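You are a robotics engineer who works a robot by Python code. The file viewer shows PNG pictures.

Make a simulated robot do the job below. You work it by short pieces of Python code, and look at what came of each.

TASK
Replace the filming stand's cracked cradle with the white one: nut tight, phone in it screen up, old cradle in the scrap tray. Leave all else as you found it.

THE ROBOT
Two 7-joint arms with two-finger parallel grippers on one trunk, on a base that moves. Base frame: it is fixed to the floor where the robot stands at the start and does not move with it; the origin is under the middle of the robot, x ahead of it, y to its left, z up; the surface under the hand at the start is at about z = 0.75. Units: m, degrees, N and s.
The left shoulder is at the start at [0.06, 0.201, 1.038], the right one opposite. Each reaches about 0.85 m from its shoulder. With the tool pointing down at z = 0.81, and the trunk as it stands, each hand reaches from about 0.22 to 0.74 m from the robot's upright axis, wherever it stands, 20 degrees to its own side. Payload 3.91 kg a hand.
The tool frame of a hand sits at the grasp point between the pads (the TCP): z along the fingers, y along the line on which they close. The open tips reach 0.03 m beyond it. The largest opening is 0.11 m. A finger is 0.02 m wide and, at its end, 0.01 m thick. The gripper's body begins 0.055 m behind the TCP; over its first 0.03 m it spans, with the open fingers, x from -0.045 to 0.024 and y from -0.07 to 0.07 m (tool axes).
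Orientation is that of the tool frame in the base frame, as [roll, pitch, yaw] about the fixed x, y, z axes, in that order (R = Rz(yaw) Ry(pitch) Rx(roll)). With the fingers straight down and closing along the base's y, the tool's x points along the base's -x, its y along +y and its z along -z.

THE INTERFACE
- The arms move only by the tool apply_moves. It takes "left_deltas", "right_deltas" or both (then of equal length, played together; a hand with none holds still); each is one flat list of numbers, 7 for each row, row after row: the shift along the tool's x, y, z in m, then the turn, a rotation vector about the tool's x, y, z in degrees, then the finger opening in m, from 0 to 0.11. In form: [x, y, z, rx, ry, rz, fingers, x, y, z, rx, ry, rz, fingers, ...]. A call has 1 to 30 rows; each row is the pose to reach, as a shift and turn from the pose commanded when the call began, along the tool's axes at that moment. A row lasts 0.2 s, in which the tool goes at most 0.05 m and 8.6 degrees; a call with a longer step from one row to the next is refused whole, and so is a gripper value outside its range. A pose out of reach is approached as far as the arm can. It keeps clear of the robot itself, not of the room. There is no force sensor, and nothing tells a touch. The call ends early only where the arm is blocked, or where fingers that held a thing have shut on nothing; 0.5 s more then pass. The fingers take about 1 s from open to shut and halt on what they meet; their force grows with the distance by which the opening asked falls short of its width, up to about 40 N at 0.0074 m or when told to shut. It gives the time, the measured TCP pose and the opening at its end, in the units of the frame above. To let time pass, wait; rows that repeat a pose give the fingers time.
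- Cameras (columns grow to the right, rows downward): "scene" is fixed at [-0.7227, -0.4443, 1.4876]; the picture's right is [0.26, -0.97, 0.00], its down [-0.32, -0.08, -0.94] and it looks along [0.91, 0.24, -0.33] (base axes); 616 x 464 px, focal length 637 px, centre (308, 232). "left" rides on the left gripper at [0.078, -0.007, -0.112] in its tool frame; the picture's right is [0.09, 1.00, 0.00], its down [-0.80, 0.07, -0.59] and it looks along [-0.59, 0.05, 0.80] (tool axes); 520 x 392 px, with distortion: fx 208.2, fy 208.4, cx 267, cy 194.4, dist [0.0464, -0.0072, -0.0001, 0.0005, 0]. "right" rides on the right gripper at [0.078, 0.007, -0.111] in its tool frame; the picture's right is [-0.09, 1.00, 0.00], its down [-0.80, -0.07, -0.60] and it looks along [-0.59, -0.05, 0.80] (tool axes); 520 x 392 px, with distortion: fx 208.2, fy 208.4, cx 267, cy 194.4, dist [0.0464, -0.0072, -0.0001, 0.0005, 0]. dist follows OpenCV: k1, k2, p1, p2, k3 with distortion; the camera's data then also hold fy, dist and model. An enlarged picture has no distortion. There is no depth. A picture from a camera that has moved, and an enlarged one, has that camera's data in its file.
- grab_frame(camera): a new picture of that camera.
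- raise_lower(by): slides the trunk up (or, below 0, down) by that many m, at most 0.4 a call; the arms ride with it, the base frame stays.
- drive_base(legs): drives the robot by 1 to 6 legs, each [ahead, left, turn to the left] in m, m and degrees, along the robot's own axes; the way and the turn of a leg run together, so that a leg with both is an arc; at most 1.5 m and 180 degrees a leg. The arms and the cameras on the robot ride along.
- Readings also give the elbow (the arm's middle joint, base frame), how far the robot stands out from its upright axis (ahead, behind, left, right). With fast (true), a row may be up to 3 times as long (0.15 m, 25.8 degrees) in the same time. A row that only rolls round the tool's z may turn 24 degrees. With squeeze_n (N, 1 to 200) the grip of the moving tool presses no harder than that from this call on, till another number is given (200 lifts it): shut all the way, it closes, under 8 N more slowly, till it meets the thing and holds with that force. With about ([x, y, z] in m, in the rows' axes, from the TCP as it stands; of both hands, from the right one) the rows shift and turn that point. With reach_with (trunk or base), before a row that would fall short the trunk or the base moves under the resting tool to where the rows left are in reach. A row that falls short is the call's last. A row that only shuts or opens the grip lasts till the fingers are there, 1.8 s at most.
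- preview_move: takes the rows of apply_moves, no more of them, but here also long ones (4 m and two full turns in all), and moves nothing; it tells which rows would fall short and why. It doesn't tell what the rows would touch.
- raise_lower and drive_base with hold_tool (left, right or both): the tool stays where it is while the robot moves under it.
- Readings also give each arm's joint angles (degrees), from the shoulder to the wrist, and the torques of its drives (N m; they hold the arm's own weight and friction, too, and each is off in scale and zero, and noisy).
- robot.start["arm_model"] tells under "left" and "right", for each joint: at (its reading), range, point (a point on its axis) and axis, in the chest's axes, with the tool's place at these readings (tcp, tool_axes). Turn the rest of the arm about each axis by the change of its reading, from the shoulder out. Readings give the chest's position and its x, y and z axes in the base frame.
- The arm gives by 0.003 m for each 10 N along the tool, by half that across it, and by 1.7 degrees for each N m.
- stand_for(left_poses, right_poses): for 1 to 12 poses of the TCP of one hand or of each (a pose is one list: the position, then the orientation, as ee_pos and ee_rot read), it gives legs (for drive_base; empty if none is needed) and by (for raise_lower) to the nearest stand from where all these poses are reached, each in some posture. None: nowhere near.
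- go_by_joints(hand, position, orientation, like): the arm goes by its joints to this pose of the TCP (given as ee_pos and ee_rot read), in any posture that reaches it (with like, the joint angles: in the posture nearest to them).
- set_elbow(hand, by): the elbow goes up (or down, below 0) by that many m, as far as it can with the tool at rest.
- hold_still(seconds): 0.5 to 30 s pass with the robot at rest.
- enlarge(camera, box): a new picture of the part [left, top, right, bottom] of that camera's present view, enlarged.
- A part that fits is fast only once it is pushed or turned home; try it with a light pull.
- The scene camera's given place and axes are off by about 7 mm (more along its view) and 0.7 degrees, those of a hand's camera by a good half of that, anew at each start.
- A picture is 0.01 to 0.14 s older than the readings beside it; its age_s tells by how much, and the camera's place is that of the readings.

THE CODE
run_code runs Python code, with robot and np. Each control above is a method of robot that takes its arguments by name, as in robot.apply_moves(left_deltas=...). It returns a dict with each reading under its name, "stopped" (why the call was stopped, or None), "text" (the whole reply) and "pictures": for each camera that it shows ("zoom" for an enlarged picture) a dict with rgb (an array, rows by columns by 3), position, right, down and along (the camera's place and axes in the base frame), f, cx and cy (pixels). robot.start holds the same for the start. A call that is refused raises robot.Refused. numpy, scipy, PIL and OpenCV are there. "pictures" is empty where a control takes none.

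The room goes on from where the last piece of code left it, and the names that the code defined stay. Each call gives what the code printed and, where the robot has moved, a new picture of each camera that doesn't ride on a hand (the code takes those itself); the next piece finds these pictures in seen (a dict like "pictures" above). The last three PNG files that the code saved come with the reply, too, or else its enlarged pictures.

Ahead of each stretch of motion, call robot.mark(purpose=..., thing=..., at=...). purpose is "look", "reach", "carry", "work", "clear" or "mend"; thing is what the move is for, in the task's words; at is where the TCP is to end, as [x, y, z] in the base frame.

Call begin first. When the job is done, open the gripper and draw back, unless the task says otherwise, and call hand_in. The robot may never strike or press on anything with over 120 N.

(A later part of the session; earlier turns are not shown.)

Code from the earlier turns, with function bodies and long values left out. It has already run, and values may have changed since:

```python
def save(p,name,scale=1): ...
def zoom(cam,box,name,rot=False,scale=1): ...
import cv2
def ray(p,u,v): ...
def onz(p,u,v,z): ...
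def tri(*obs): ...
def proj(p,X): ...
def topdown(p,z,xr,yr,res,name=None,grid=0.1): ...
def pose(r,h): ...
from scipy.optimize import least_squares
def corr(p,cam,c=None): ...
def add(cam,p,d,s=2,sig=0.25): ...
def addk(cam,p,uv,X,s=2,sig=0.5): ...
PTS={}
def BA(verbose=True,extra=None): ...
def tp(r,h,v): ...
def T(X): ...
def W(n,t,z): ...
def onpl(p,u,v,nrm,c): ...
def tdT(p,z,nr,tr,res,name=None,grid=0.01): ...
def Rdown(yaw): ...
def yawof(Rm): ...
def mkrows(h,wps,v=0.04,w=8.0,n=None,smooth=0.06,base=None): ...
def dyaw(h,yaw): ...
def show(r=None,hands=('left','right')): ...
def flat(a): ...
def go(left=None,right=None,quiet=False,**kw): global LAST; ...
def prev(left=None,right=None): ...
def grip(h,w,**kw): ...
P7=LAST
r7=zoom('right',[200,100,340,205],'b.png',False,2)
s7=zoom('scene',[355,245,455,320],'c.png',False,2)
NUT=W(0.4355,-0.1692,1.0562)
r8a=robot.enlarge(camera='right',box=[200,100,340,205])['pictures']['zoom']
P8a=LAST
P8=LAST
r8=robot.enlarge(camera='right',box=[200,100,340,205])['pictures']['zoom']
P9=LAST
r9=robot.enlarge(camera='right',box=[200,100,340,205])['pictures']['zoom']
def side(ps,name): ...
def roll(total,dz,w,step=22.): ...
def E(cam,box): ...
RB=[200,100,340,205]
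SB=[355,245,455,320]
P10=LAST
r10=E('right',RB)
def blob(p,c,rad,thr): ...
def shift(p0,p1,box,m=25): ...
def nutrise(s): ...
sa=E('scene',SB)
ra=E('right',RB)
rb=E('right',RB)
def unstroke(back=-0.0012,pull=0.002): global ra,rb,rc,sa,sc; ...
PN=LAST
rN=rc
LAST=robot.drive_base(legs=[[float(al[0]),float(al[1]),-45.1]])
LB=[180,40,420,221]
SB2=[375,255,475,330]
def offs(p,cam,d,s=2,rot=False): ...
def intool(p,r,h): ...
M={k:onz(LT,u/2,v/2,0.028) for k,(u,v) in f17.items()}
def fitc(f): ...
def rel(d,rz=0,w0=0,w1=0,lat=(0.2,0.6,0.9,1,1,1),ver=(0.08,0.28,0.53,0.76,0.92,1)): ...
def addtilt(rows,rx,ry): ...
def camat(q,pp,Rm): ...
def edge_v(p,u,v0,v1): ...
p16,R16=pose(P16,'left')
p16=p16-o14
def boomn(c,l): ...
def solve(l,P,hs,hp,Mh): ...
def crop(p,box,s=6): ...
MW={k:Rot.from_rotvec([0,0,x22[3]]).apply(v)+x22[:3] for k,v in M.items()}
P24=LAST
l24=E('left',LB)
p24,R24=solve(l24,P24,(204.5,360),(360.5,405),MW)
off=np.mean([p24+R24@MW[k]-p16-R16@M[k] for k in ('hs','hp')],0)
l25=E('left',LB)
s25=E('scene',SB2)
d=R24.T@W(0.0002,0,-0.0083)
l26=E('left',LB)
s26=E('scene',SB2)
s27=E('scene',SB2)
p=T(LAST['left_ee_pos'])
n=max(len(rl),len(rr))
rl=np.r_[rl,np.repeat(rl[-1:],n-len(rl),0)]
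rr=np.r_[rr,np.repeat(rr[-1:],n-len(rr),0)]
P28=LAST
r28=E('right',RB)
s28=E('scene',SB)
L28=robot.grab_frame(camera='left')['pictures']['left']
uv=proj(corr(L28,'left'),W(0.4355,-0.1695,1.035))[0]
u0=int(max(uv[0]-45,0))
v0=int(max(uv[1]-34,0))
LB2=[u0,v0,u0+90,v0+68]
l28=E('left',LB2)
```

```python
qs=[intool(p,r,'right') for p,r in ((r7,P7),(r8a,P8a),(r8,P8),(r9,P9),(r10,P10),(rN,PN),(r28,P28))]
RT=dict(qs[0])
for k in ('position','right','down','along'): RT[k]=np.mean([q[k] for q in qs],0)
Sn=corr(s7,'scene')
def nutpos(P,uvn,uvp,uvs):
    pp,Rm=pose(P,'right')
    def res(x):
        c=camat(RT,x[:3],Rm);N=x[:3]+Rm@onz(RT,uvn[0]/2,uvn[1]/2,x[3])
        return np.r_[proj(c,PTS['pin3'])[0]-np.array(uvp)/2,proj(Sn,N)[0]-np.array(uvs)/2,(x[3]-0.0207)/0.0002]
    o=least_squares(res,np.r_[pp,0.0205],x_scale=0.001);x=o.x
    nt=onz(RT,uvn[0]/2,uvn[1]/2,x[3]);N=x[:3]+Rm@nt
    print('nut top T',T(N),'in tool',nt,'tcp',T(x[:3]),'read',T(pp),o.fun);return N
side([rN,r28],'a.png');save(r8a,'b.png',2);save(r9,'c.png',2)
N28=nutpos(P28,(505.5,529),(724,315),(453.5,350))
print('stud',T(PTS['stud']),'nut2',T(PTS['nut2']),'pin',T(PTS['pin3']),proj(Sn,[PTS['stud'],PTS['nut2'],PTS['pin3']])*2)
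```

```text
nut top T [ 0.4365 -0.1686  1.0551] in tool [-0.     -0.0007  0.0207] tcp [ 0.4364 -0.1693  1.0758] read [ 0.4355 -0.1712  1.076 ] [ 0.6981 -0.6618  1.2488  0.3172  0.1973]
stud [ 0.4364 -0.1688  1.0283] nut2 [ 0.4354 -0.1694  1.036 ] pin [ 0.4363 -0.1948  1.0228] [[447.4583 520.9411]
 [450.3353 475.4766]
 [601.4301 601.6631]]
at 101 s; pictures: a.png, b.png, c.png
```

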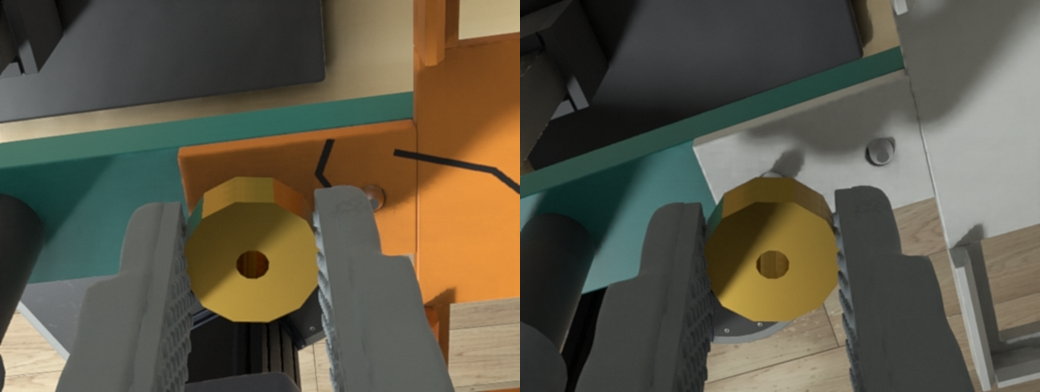

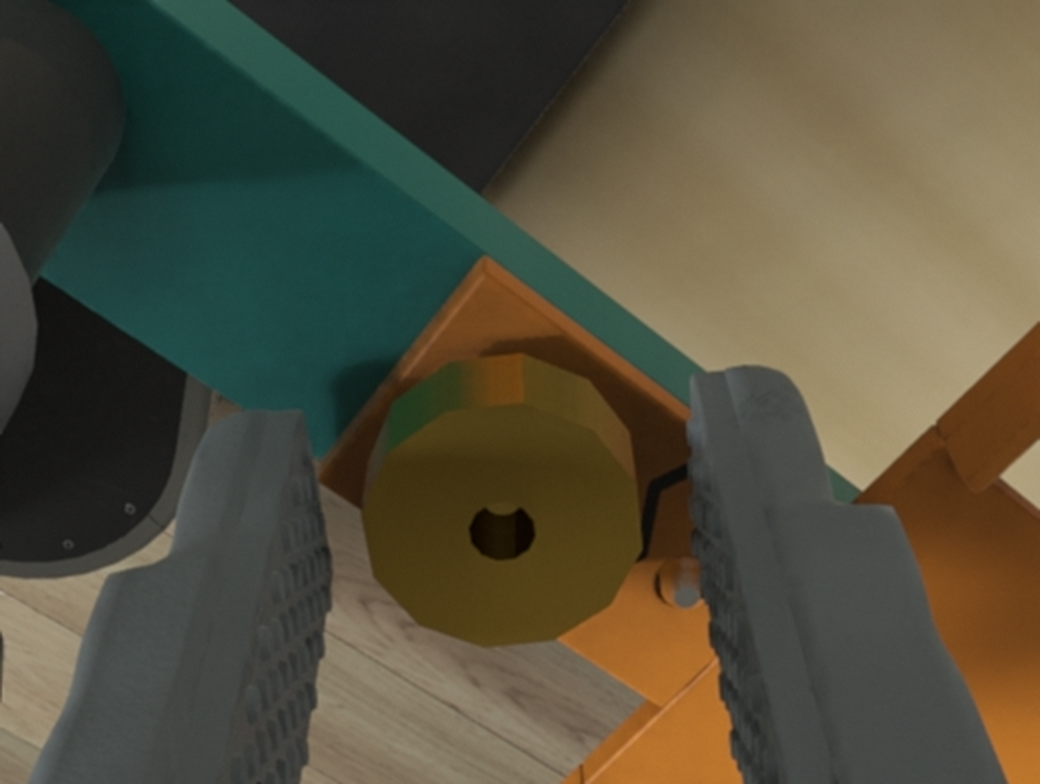

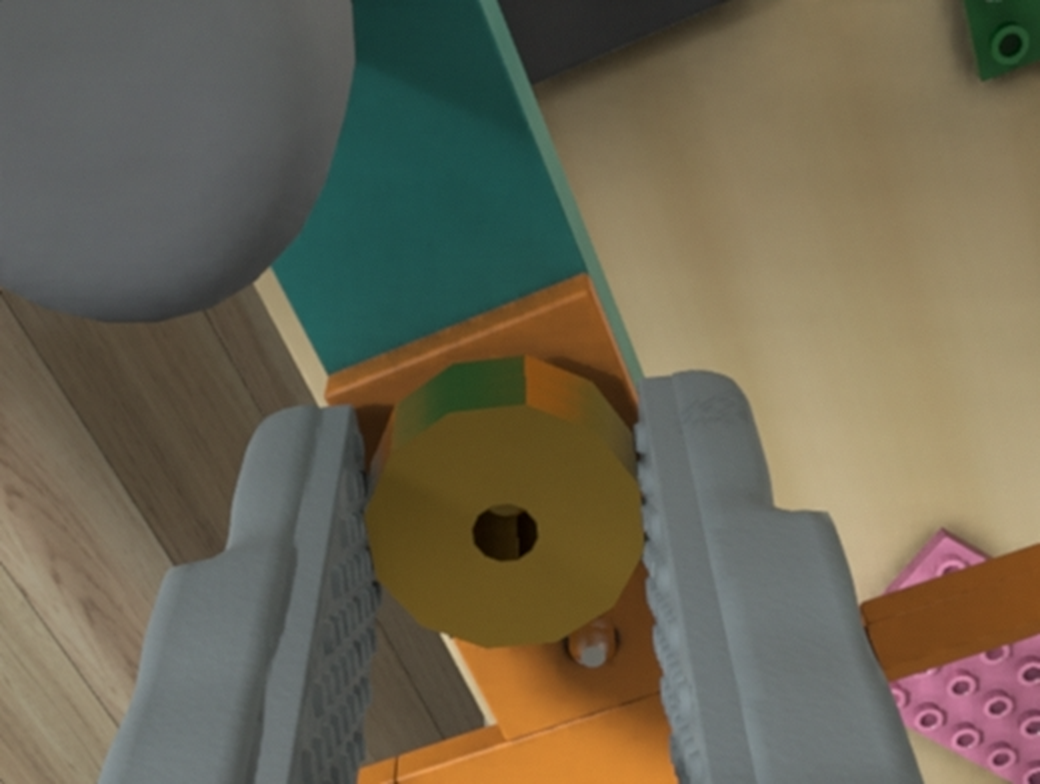

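```python
def nutrise(s):
    a=shift(s7,s,(208,229,238,247),48);c=shift(s7,s,(15,225,95,275));b=shift(s28,s,(375,205,560,300))
    h=-(a[1]-(b[1]+c[1])/2)/3.25
    print('nut',a,'cradle',b,'mic foot',c,'rise mm %.2f'%h);return h
nutrise(s28)
SB3=[285,240,475,445];sw0=E('scene',SB3)
rows=np.array([[0,0,0.0162*b,0,0,-12*a,0] for a,b in zip((0.2,0.5,0.75,0.9,1,1),(0.15,0.42,0.62,0.78,0.92,1))])
go(right=rows);P29=LAST
r29=E('right',RB);s29=E('scene',SB);nutrise(s29)
side([r28,r29],'a.png');save(s29,'b.png',2)
```

```text
nut [34.376 -6.043  0.508] cradle [-0.0015  0.0024  1.    ] mic foot [ 0.199  -0.2124  0.9334] rise mm 1.83
t 102.6 stopped None base [0.1733, 0.0403, -45.1] trunk [-0.582, 0.008]
right T [ 0.4351 -0.1699  1.0602] rot [179.8, 0.3, -25.2] w 0.0254 
  q [16.2, 23.5, 40.6, 115.9, -39.2, 61.3, -153.0] tau [-3.26, -9.3, 3.05, -4.11, 0.08, -0.07, -0.05] elbowT [ 0.1844 -0.2828  1.4153]
nut [  1.9431 -12.1181   0.9739] cradle [0.017  0.2567 0.9283] mic foot [1.3422 0.0691 0.9271] rise mm 3.78
at 103 s; pictures: scene, a.png, b.png
```

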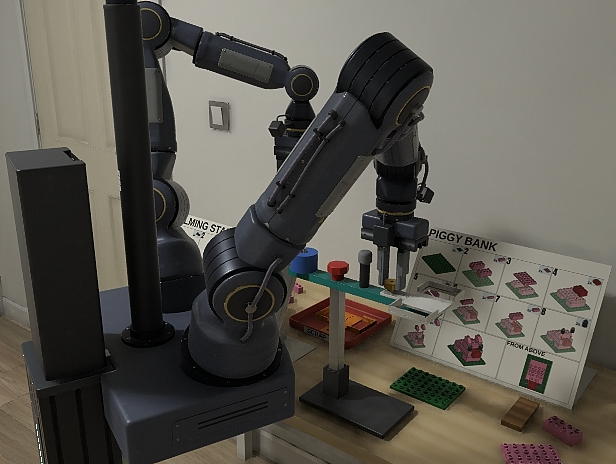

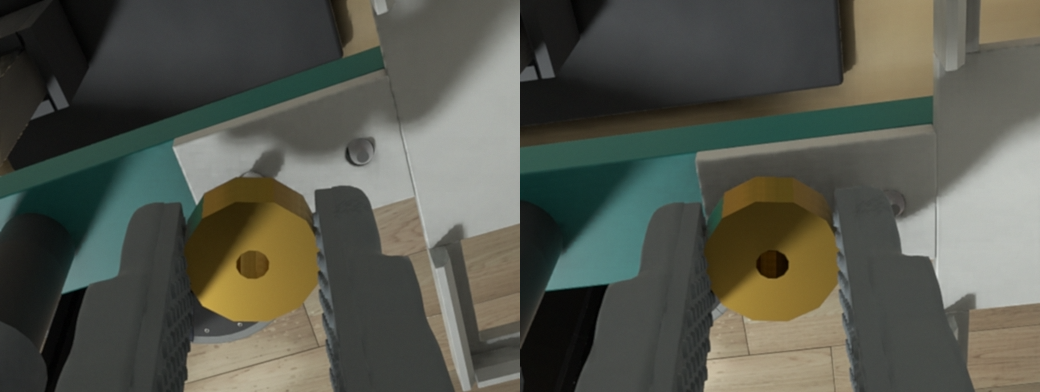

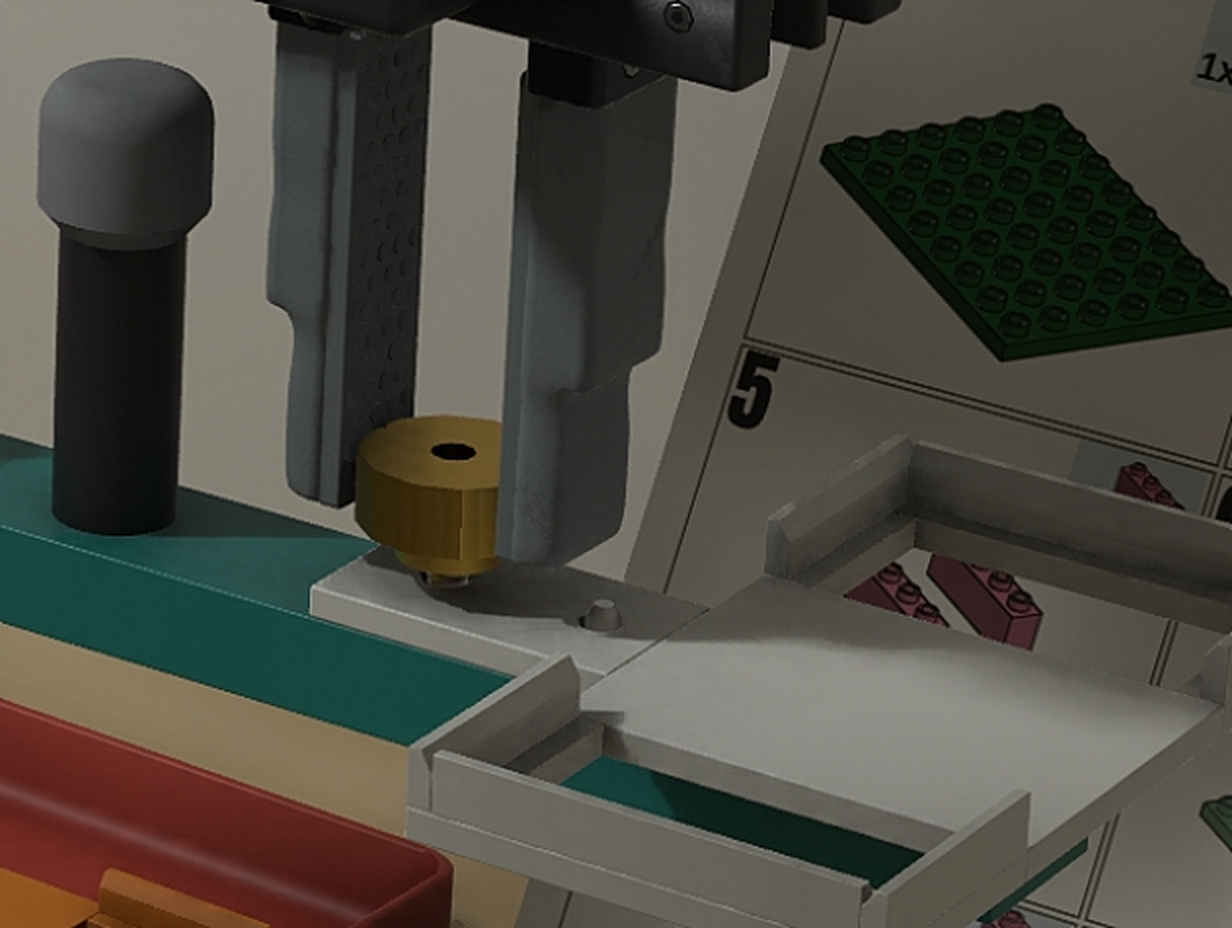

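```python
robot.mark(purpose='work',thing='nut',at=flat(NUT))
rows=roll(-300,-0.0009,0);prev(right=rows)
go(right=rows);P30=LAST
r30=E('right',RB);s30=E('scene',SB);nutrise(s30)
side([r29,r30],'a.png');save(s30,'b.png',2)
```

```text
every row is in reach
t 106.3 stopped None base [0.1733, 0.0403, -45.1] trunk [-0.582, 0.008]
right T [ 0.4355 -0.1696  1.0596] rot [179.8, 0.2, 35.0] w 0.0254 
  q [-26.8, 19.2, -11.2, 116.1, -20.2, 52.6, 129.2] tau [-3.1, -7.49, 1.16, -5.17, -0.01, -0.13, -0.03] elbowT [ 0.1888 -0.1962  1.458 ]
nut [ 2.7233 -9.1839  0.9734] cradle [0.6848 1.2136 0.5731] mic foot [2.1431 0.1581 0.9289] rise mm 3.04
at 106 s; pictures: scene, a.png, b.png
```

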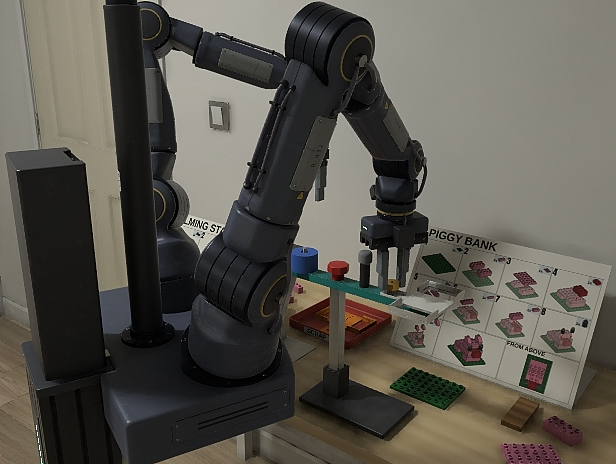

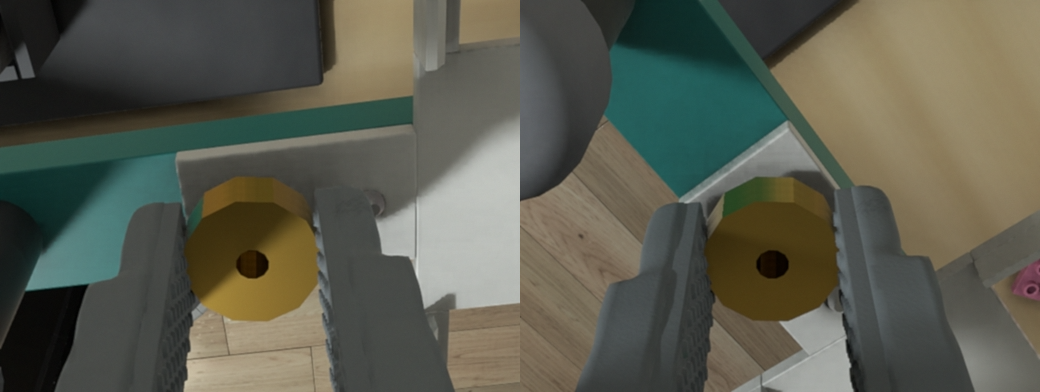

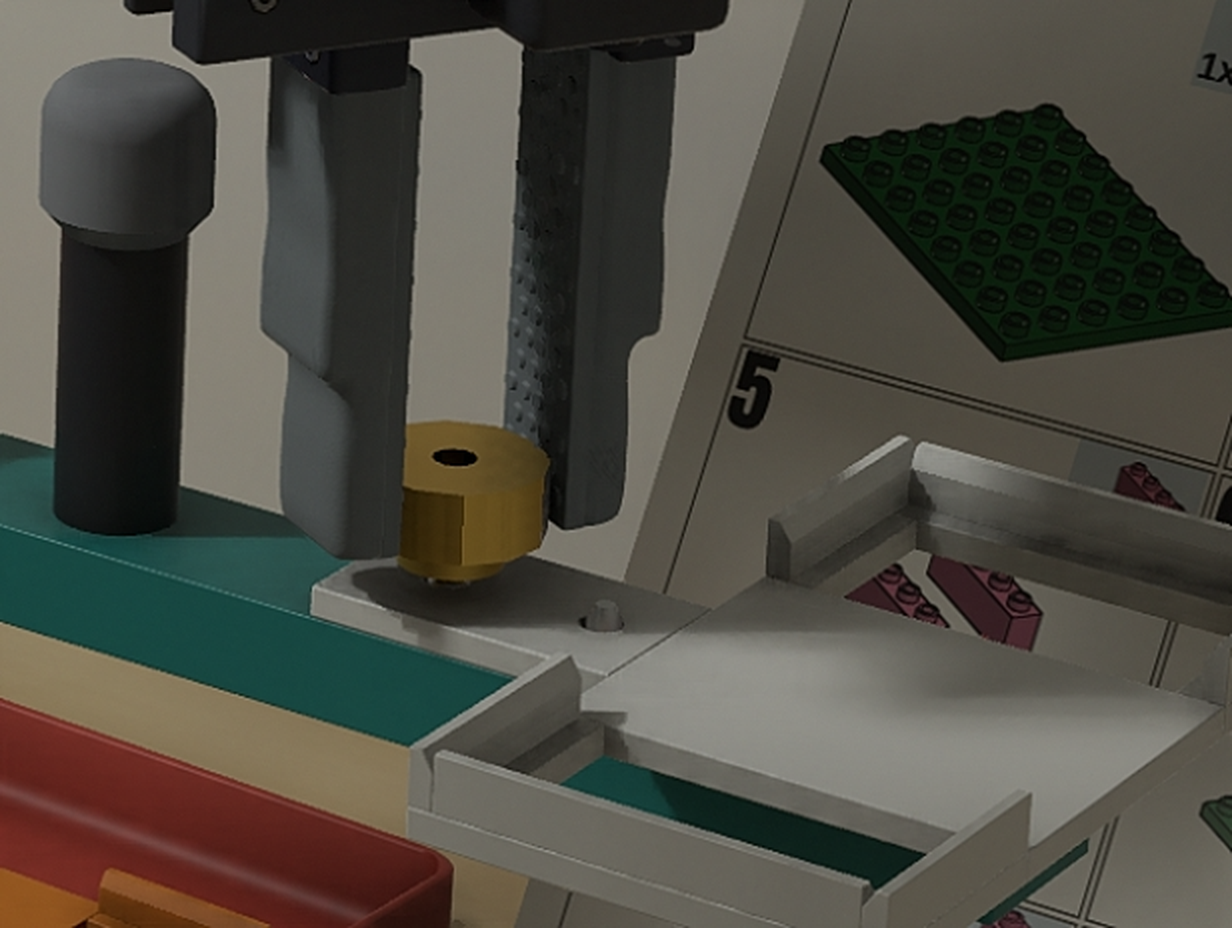

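```python
def instroke(back=300,turn=300,corrW=(0,0,0)):
    global ra,rb,rc,sc,sa
    grip('right',0.037,quiet=True)
    sa=E('scene',SB);nutrise(sa)
    rows=roll(back,0,0.037);d=pose(LAST,'right')[1].T@W(*corrW)
    rows[:,:3]+=np.outer(np.linspace(0,1,len(rows)+1)[1:],d)
    go(right=rows,quiet=True)
    ra=E('right',RB)
    grip('right',0.0)
    rb=E('right',RB)
    go(right=roll(-turn,-turn/360*0.001,0))
    rc=E('right',RB);sc=E('scene',SB);h=nutrise(sc)
    side([ra,rb,rc],'a.png');save(sc,'b.png',2)
    return h
h=instroke(270,300,(0,0.0005,0.0004))
if 1.9<h<2.5 and not LAST['stopped']: h=instroke()
```

```text
nut [  1.0683 -10.5477   0.9416] cradle [-0.0033  0.1562  0.6823] mic foot [ 1.1485 -0.4228  0.9277] rise mm 3.20
t 111.4 stopped None base [0.1733, 0.0403, -45.1] trunk [-0.582, 0.008]
right T [ 0.436  -0.1699  1.0594] rot [179.7, 0.0, -55.0] w 0.0251 
  q [12.0, 22.2, 35.4, 116.0, -37.1, 60.0, -124.9] tau [-4.19, -9.13, 3.12, -5.16, 0.0, -0.02, 0.02] elbowT [ 0.1845 -0.2756  1.4256]
t 115.1 stopped None base [0.1733, 0.0403, -45.1] trunk [-0.582, 0.008]
right T [ 0.4366 -0.1702  1.0586] rot [179.7, 0.3, 5.3] w 0.025 
  q [-31.3, 19.7, -16.4, 116.0, -18.2, 52.0, 157.2] tau [-4.73, -7.16, 1.0, -5.3, 0.17, -0.02, -0.03] elbowT [ 0.1888 -0.1902  1.4554]
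nut [ 1.8808 -9.2093  0.9725] cradle [-0.003  -0.2683  0.8794] mic foot [ 1.3926 -1.8001  0.9236] rise mm 2.52
at 115 s; pictures: scene, a.png, b.png
```

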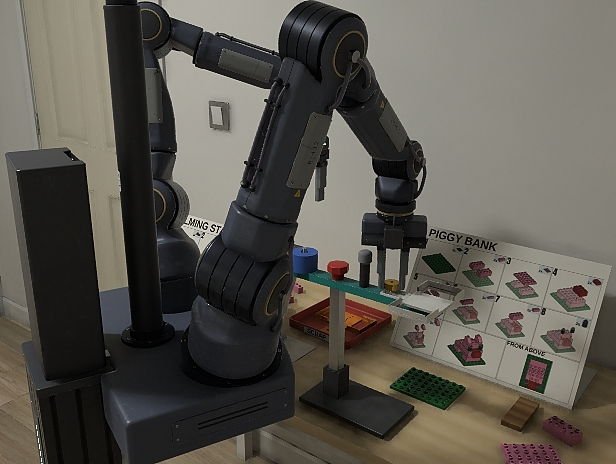

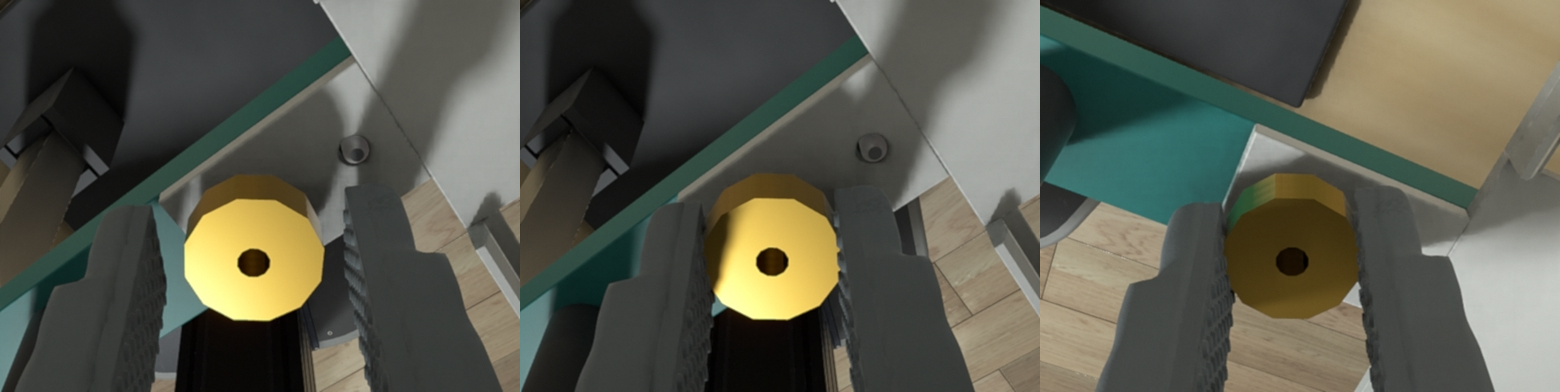

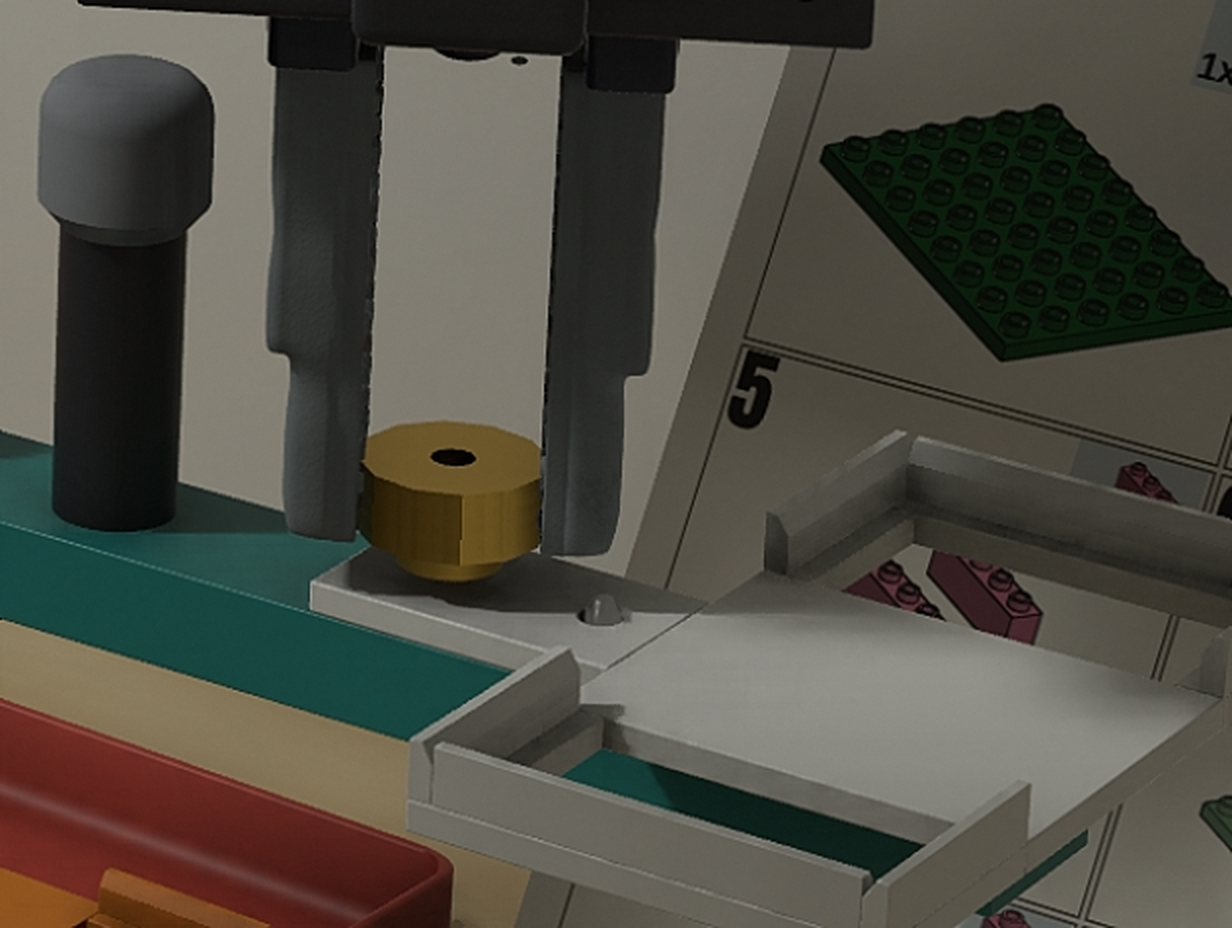

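```python
def nutrise(s):
    a=shift(s7,s,(208,229,238,247),30);c=shift(s28,s,(15,235,95,275));b=shift(s28,s,(140,285,225,380))
    h=-(a[1]-(b[1]+c[1])/2)/3.25
    print('nut',a,'tab',b,'mic foot',c,'rise mm %.2f'%h);return h
for s in (s29,s30,sa,sc): nutrise(s)
def nuthole(r):
    g=cv2.GaussianBlur(r['rgb'][:,:,0].astype('f4'),(0,0),0.8)[235:295,222:284]
    thr=(np.median(g)+np.percentile(g,12))/2
    n,lab,st,ce=cv2.connectedComponentsWithStats((g<thr).astype('u1'))
    i=1+np.argmax(st[1:,4]);hull=cv2.convexHull(np.argwhere(lab==i)[:,::-1].astype('i4'));m=cv2.moments(hull)
    return np.array([222+m['m10']/m['m00'],235+m['m01']/m['m00']]),m['m00']
print([nuthole(r) for r in (r8,r9,r10,rN,r29,ra,rb,rc)])
print(proj(RT,[[0,0,0.0207],[0.001,0,0.0207],[0,0.001,0.0207],[0,0,0.0217]]))
grip('right',0.037,quiet=True)
sa=E('scene',SB);nutrise(sa);ro=E('right',RB);print(nuthole(ro))
go(right=roll(300,0,0.037))
ra=E('right',RB);print(nuthole(ra));side([ro,ra],'a.png')
```

```text
nut [  1.9431 -12.1181   0.9739] tab [1.2786 0.9858 0.8589] mic foot [0.8729 0.3055 0.9793] rise mm 3.93
nut [ 2.7233 -9.1839  0.9734] tab [-25.      -6.8736   0.5817] mic foot [1.6785 0.4186 0.9755] rise mm 1.83
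nut [  1.0683 -10.5477   0.9416] tab [-25.      -7.8658   0.3818] mic foot [ 1.1041 -0.1926  0.9865] rise mm 2.01
nut [ 1.8808 -9.2093  0.9725] tab [ 0.6119 -1.6357  0.6418] mic foot [ 1.7343 -1.2065  0.9733] rise mm 2.40
[(array([252.0721, 266.2976]), 672.5), (array([251.9774, 266.6546]), 665.0), (array([244.6666, 255.8346]), 1847.0), (array([245.4878, 254.194 ]), 1680.0), (array([245.5303, 253.997 ]), 1690.5), (array([253.3958, 262.4308]), 685.5), (array([251.7613, 261.4037]), 694.0), (array([251.7409, 260.8934]), 716.0)]
[[256.4875 264.0982]
 [256.003  259.6532]
 [261.5889 263.6496]
 [256.4406 261.5123]]
nut [ 2.2092 -8.3826  0.9545] tab [ 0.9427 -0.736   0.6374] mic foot [ 1.6205 -0.8687  0.9886] rise mm 2.33
(array([253.6029, 264.9383]), 724.5)
t 119.5 stopped None base [0.1733, 0.0403, -45.1] trunk [-0.582, 0.008]
right T [ 0.4363 -0.1694  1.0596] rot [179.9, 0.1, -54.7] w 0.0373 
  q [12.5, 22.4, 35.6, 116.1, -37.1, 59.7, -125.4] tau [-3.61, -8.78, 2.9, -5.06, 0.02, 0.07, -0.01] elbowT [ 0.1882 -0.2727  1.4226]
(array([251.1032, 258.7249]), 678.5)
at 120 s; pictures: scene, a.png
```

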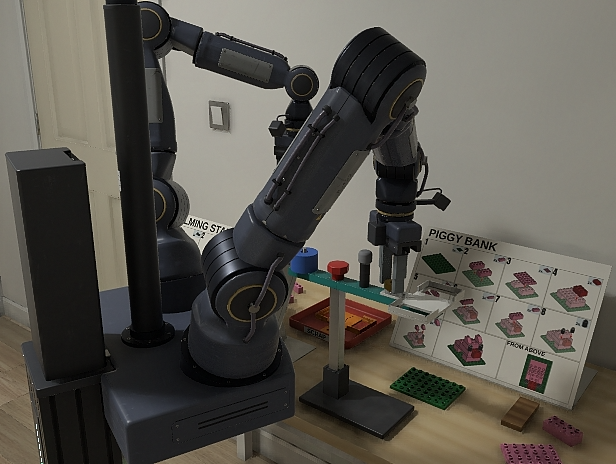

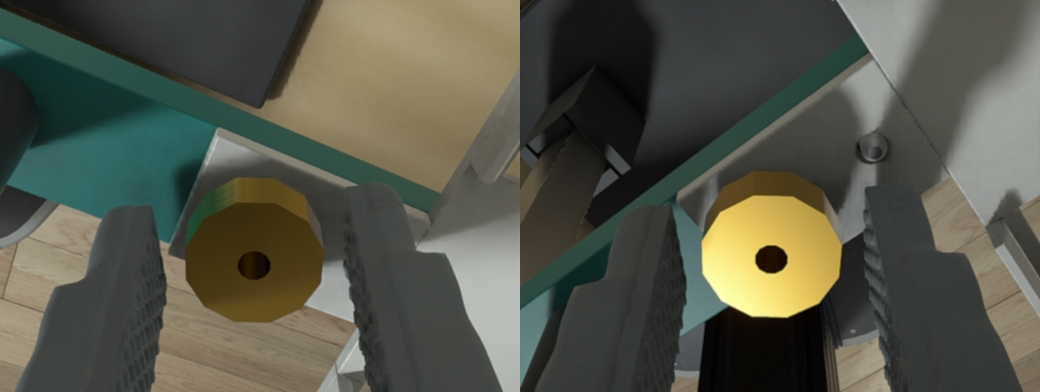

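```python
def nutrise(s):
    a=shift(s7,s,(208,229,238,247),30);c=shift(s28,s,(15,235,95,275));b=shift(s28,s,(195,385,300,435),12)
    h=-(a[1]-(b[1]+c[1])/2)/3.25
    print('nut',a,'cradle',b,'mic foot',c,'rise mm %.2f'%h);return h
go(right=np.array([[0.0008,-0.0002,0.0007,0,0,0,0]]*5))
rb=E('right',RB);print(nuthole(rb))
go(right=roll(-300,-0.00083,0))
rc=E('right',RB);sc=E('scene',SB);h=nutrise(sc)
side([ra,rb,rc],'a.png');save(sc,'b.png',2)
```

```text
t 120.6 stopped None base [0.1733, 0.0403, -45.1] trunk [-0.582, 0.008]
right T [ 0.4367 -0.17    1.058 ] rot [179.9, -0.2, -55.0] w 0.027 
  q [12.3, 22.5, 35.4, 116.2, -37.5, 59.4, -125.0] tau [-3.32, -9.24, 2.9, -4.08, -0.1, -0.01, -0.04] elbowT [ 0.1897 -0.2732  1.4208]
(array([252.184 , 266.4085]), 669.5)
t 124.2 stopped None base [0.1733, 0.0403, -45.1] trunk [-0.582, 0.008]
right T [ 0.4366 -0.1689  1.0571] rot [179.6, 0.2, 4.9] w 0.027 
  q [-31.9, 20.0, -17.3, 116.2, -17.9, 51.3, 157.0] tau [-3.91, -6.8, 0.95, -5.55, -0.04, 0.14, 0.03] elbowT [ 0.192  -0.1889  1.4577]
nut [ 1.9917 -5.0052  0.9967] cradle [ 0.8091 -0.8794  0.9516] mic foot [ 2.2626 -0.2901  0.9797] rise mm 1.36
at 124 s; pictures: scene, a.png, b.png
```

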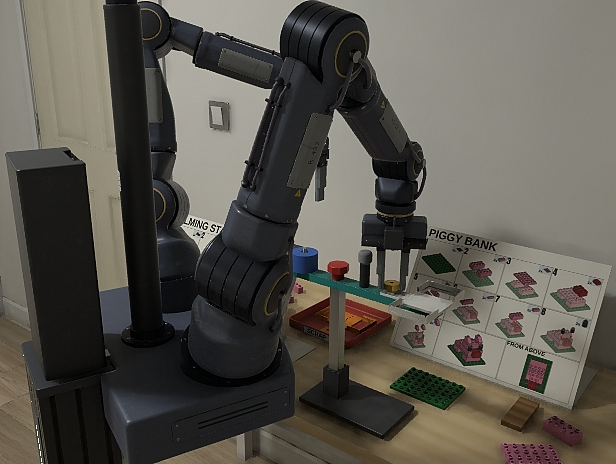

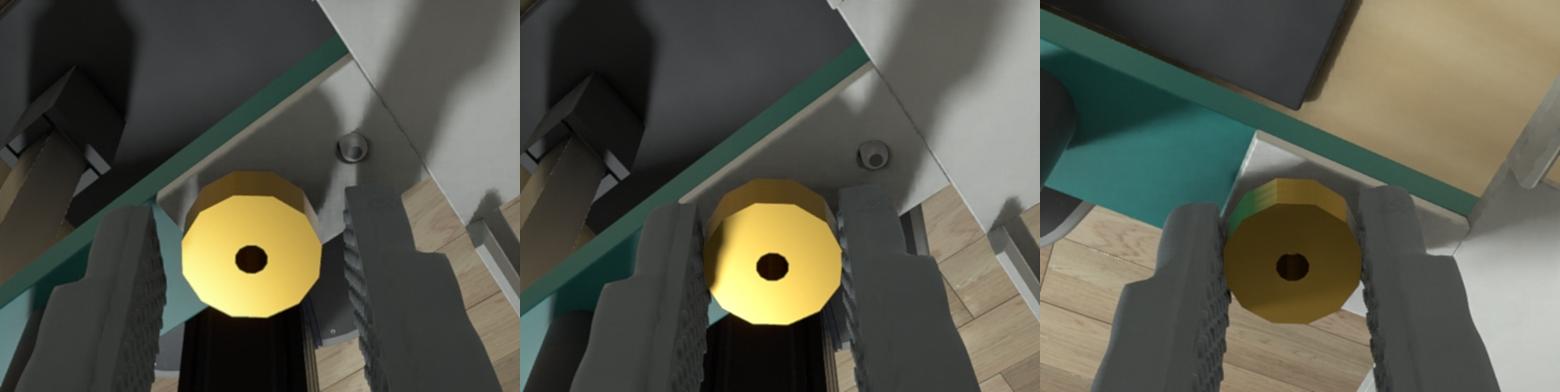

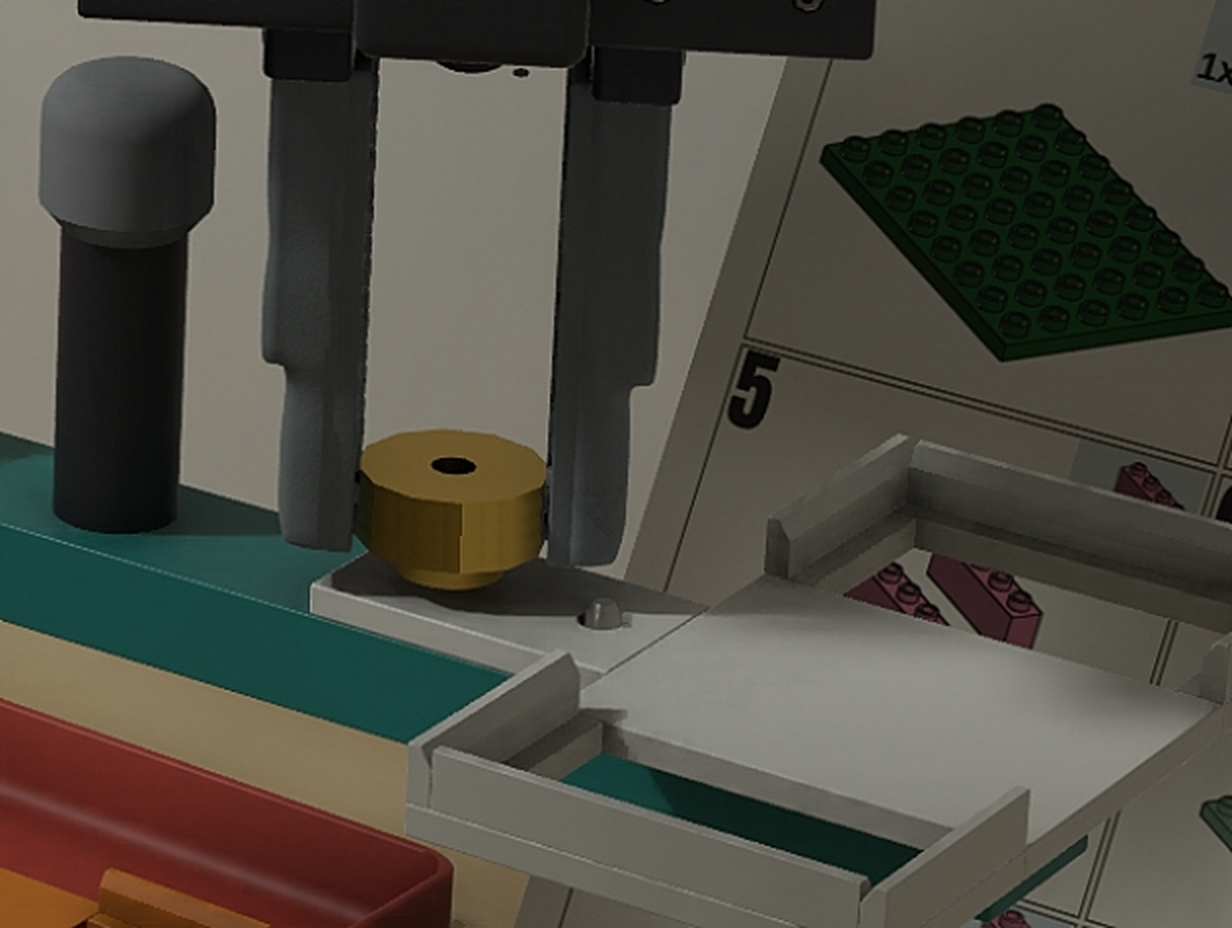

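```python
h=instroke(300,300,(0,0.0002,0.0002));print(nuthole(ra),nuthole(rb),nuthole(rc))
```

```text
nut [ 1.5688 -5.4218  0.9379] cradle [-0.7892 -1.9272  0.9337] mic foot [ 0.9148 -0.7517  0.9821] rise mm 1.26
t 129.9 stopped None base [0.1733, 0.0403, -45.1] trunk [-0.582, 0.008]
right T [ 0.4366 -0.1693  1.0573] rot [179.5, -0.2, -55.0] w 0.0267 
  q [11.7, 22.6, 35.0, 116.1, -37.6, 59.5, -124.6] tau [-3.95, -8.45, 2.96, -4.36, 0.1, -0.1, -0.01] elbowT [ 0.1863 -0.2715  1.4222]
t 133.6 stopped None base [0.1733, 0.0403, -45.1] trunk [-0.582, 0.008]
right T [ 0.4363 -0.1688  1.0566] rot [179.7, 0.1, 4.8] w 0.0267 
  q [-32.2, 19.9, -17.8, 116.3, -17.6, 51.2, 157.0] tau [-3.87, -6.58, 1.02, -5.56, 0.0, 0.09, 0.02] elbowT [ 0.1932 -0.1857  1.4587]
nut [ 1.518  -1.9876  0.9833] cradle [-1.0271 -0.9296  0.9707] mic foot [1.661  0.0147 0.9906] rise mm 0.47
(array([253.2245, 266.6792]), 677.0) (array([252.2849, 266.0532]), 671.0) (array([252.0207, 266.0517]), 684.0)
at 134 s; pictures: scene, a.png, b.png
```

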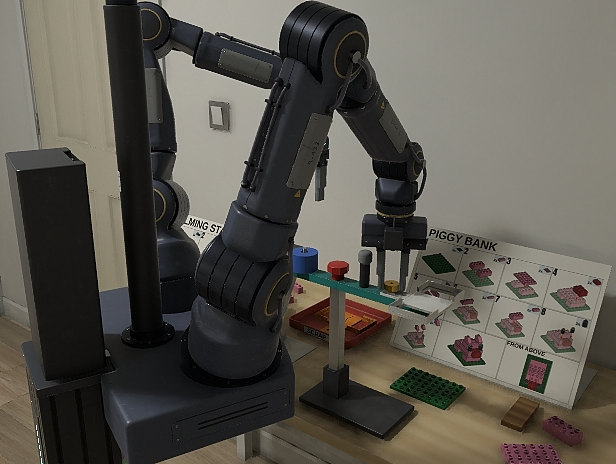

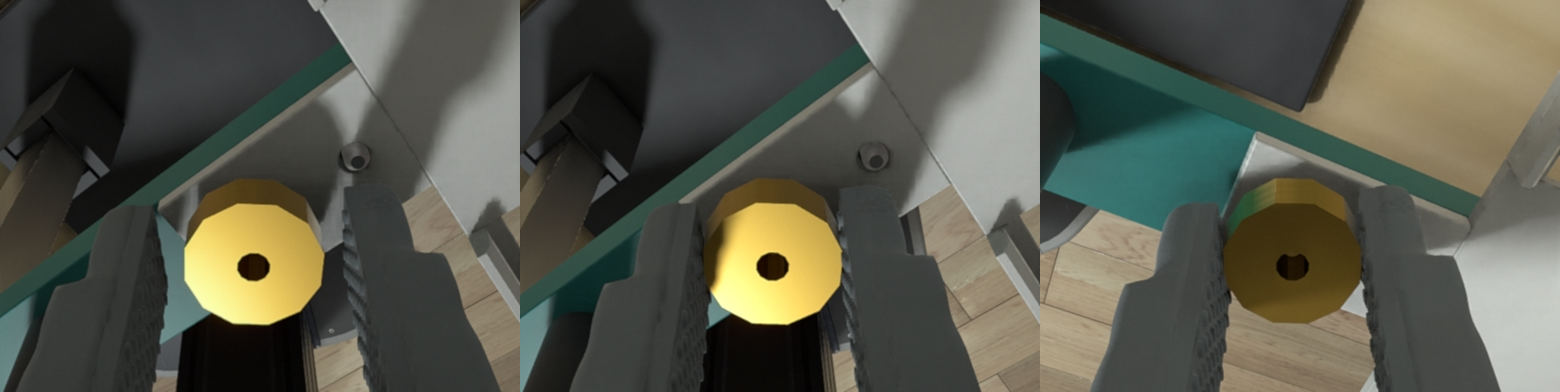

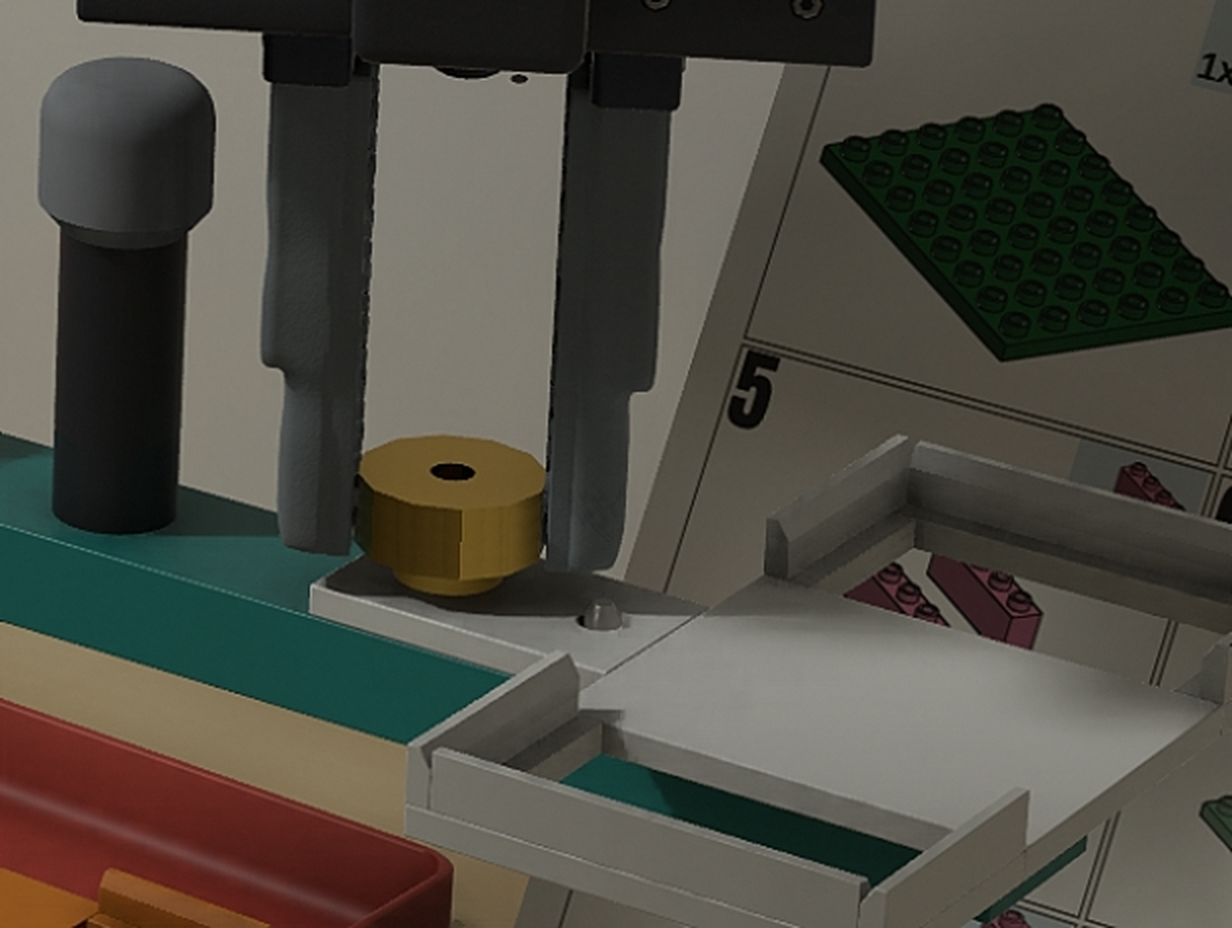

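```python
h=instroke(300,140)
sw1=E('scene',SB3);save(sw1,'c.png',1)
def standshift(s,ref=None):
    ref=ref or sw1
    f=lambda b:tuple(int(round(x)) for x in np.r_[(np.array(b[:2])-[308,232])*ref['f']/637+[ref['cx'],ref['cy']],(np.array(b[2:])-[308,232])*ref['f']/637+[ref['cx'],ref['cy']]])
    return [shift(ref,s,f(b),14) for b in ((294,246,322,278),(322,362,352,402),(370,400,416,438),(410,303,445,326))]
print(standshift(sw1,sw0))
tot=140;LOG=[]
for i in range(12):
    go(right=np.array([[0,0,0.00002,0,0,6,0],[0,0,0.00003,0,0,12,0]]),quiet=True);tot+=12
    sw=E('scene',SB3);ss=standshift(sw);rc=E('right',RB)
    tau=LAST['right_joint torques'][6]
    print(tot,'yaw',LAST['right_ee_rot'][2],'tau7',tau,'w',LAST['right_gripper_width'],np.round([s[:2] for s in ss],1).tolist())
    LOG.append((tot,rc,sw))
    if abs(tau)>0.17 or max(np.abs(s[:2]).max() for s in ss[:3])>1.8 or LAST['stopped']: break
sc=E('scene',SB);nutrise(sc);side([rb,rc],'a.png');save(sc,'b.png',2);side([sw1,sw],'c.png')
```

```text
nut [ 1.0555 -2.4217  0.9503] cradle [-0.1486 -0.8752  0.9624] mic foot [ 1.0328 -0.0916  0.9908] rise mm 0.60
t 139.2 stopped None base [0.1733, 0.0403, -45.1] trunk [-0.582, 0.008]
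right T [ 0.4365 -0.1691  1.0569] rot [179.7, 0.1, -54.8] w 0.0251 
  q [12.2, 22.8, 35.4, 116.1, -37.6, 59.5, -125.0] tau [-3.84, -8.17, 2.89, -4.55, 0.11, -0.15, -0.06] elbowT [ 0.1866 -0.2732  1.4215]
t 141.4 stopped None base [0.1733, 0.0403, -45.1] trunk [-0.582, 0.008]
right T [ 0.4358 -0.1691  1.0562] rot [-179.5, 0.0, 165.0] w 0.0251 
  q [-9.2, 19.7, 9.6, 116.2, -28.4, 54.5, 6.9] tau [-3.39, -8.95, 2.47, -5.19, 0.03, -0.12, 0.04] elbowT [ 0.1892 -0.2302  1.4454]
nut [ 3.1222 -3.3881  0.9492] cradle [-1.1934 -5.8465  0.8413] mic foot [ 3.0466 -2.0675  0.9839] rise mm -0.18
[array([ 0.9721, -0.5403,  0.9475]), array([ 0.0143, -0.0068,  0.9973]), array([0.0087, 0.0082, 0.999 ]), array([ 0.8552, -1.5102,  0.8726])]
152 yaw 153.0 tau7 0.02 w 0.0251 [[0.2, -0.1], [0.0, -0.0], [0.0, 0.0], [0.0, 0.2]]
164 yaw 141.1 tau7 0.04 w 0.0251 [[-0.0, 0.0], [0.0, -0.0], [0.0, 0.0], [-0.0, 0.1]]
176 yaw 129.0 tau7 0.03 w 0.0251 [[-0.6, 0.1], [0.0, -0.0], [0.0, 0.0], [-0.1, 0.1]]
188 yaw 117.0 tau7 0.02 w 0.0251 [[-0.2, 0.1], [0.0, -0.0], [0.0, 0.0], [0.0, 0.6]]
200 yaw 105.1 tau7 0.03 w 0.0251 [[0.1, 0.0], [0.0, -0.0], [0.0, 0.0], [0.0, 0.4]]
212 yaw 93.0 tau7 0.03 w 0.0251 [[-0.2, 0.1], [0.0, -0.0], [0.0, 0.0], [-0.1, 0.4]]
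224 yaw 81.2 tau7 -0.01 w 0.0251 [[-0.2, 0.1], [0.0, -0.0], [0.0, 0.0], [-0.0, 0.4]]
236 yaw 69.2 tau7 0.09 w 0.0251 [[-0.0, 0.0], [0.0, -0.0], [0.0, 0.0], [-0.1, 0.4]]
248 yaw 57.1 tau7 0.14 w 0.0251 [[-0.2, 0.1], [0.0, -0.0], [0.0, -0.0], [-0.2, 0.6]]
260 yaw 45.5 tau7 0.3 w 0.0251 [[0.1, -0.0], [0.0, -0.0], [0.0, 0.0], [-1.1, 1.1]]
nut [ 1.6371 -0.3574  0.9189] cradle [-2.1161 -1.866   0.9532] mic foot [ 1.5039 -0.7963  0.9836] rise mm -0.30
at 149 s; pictures: scene, a.png, b.png, c.png
```

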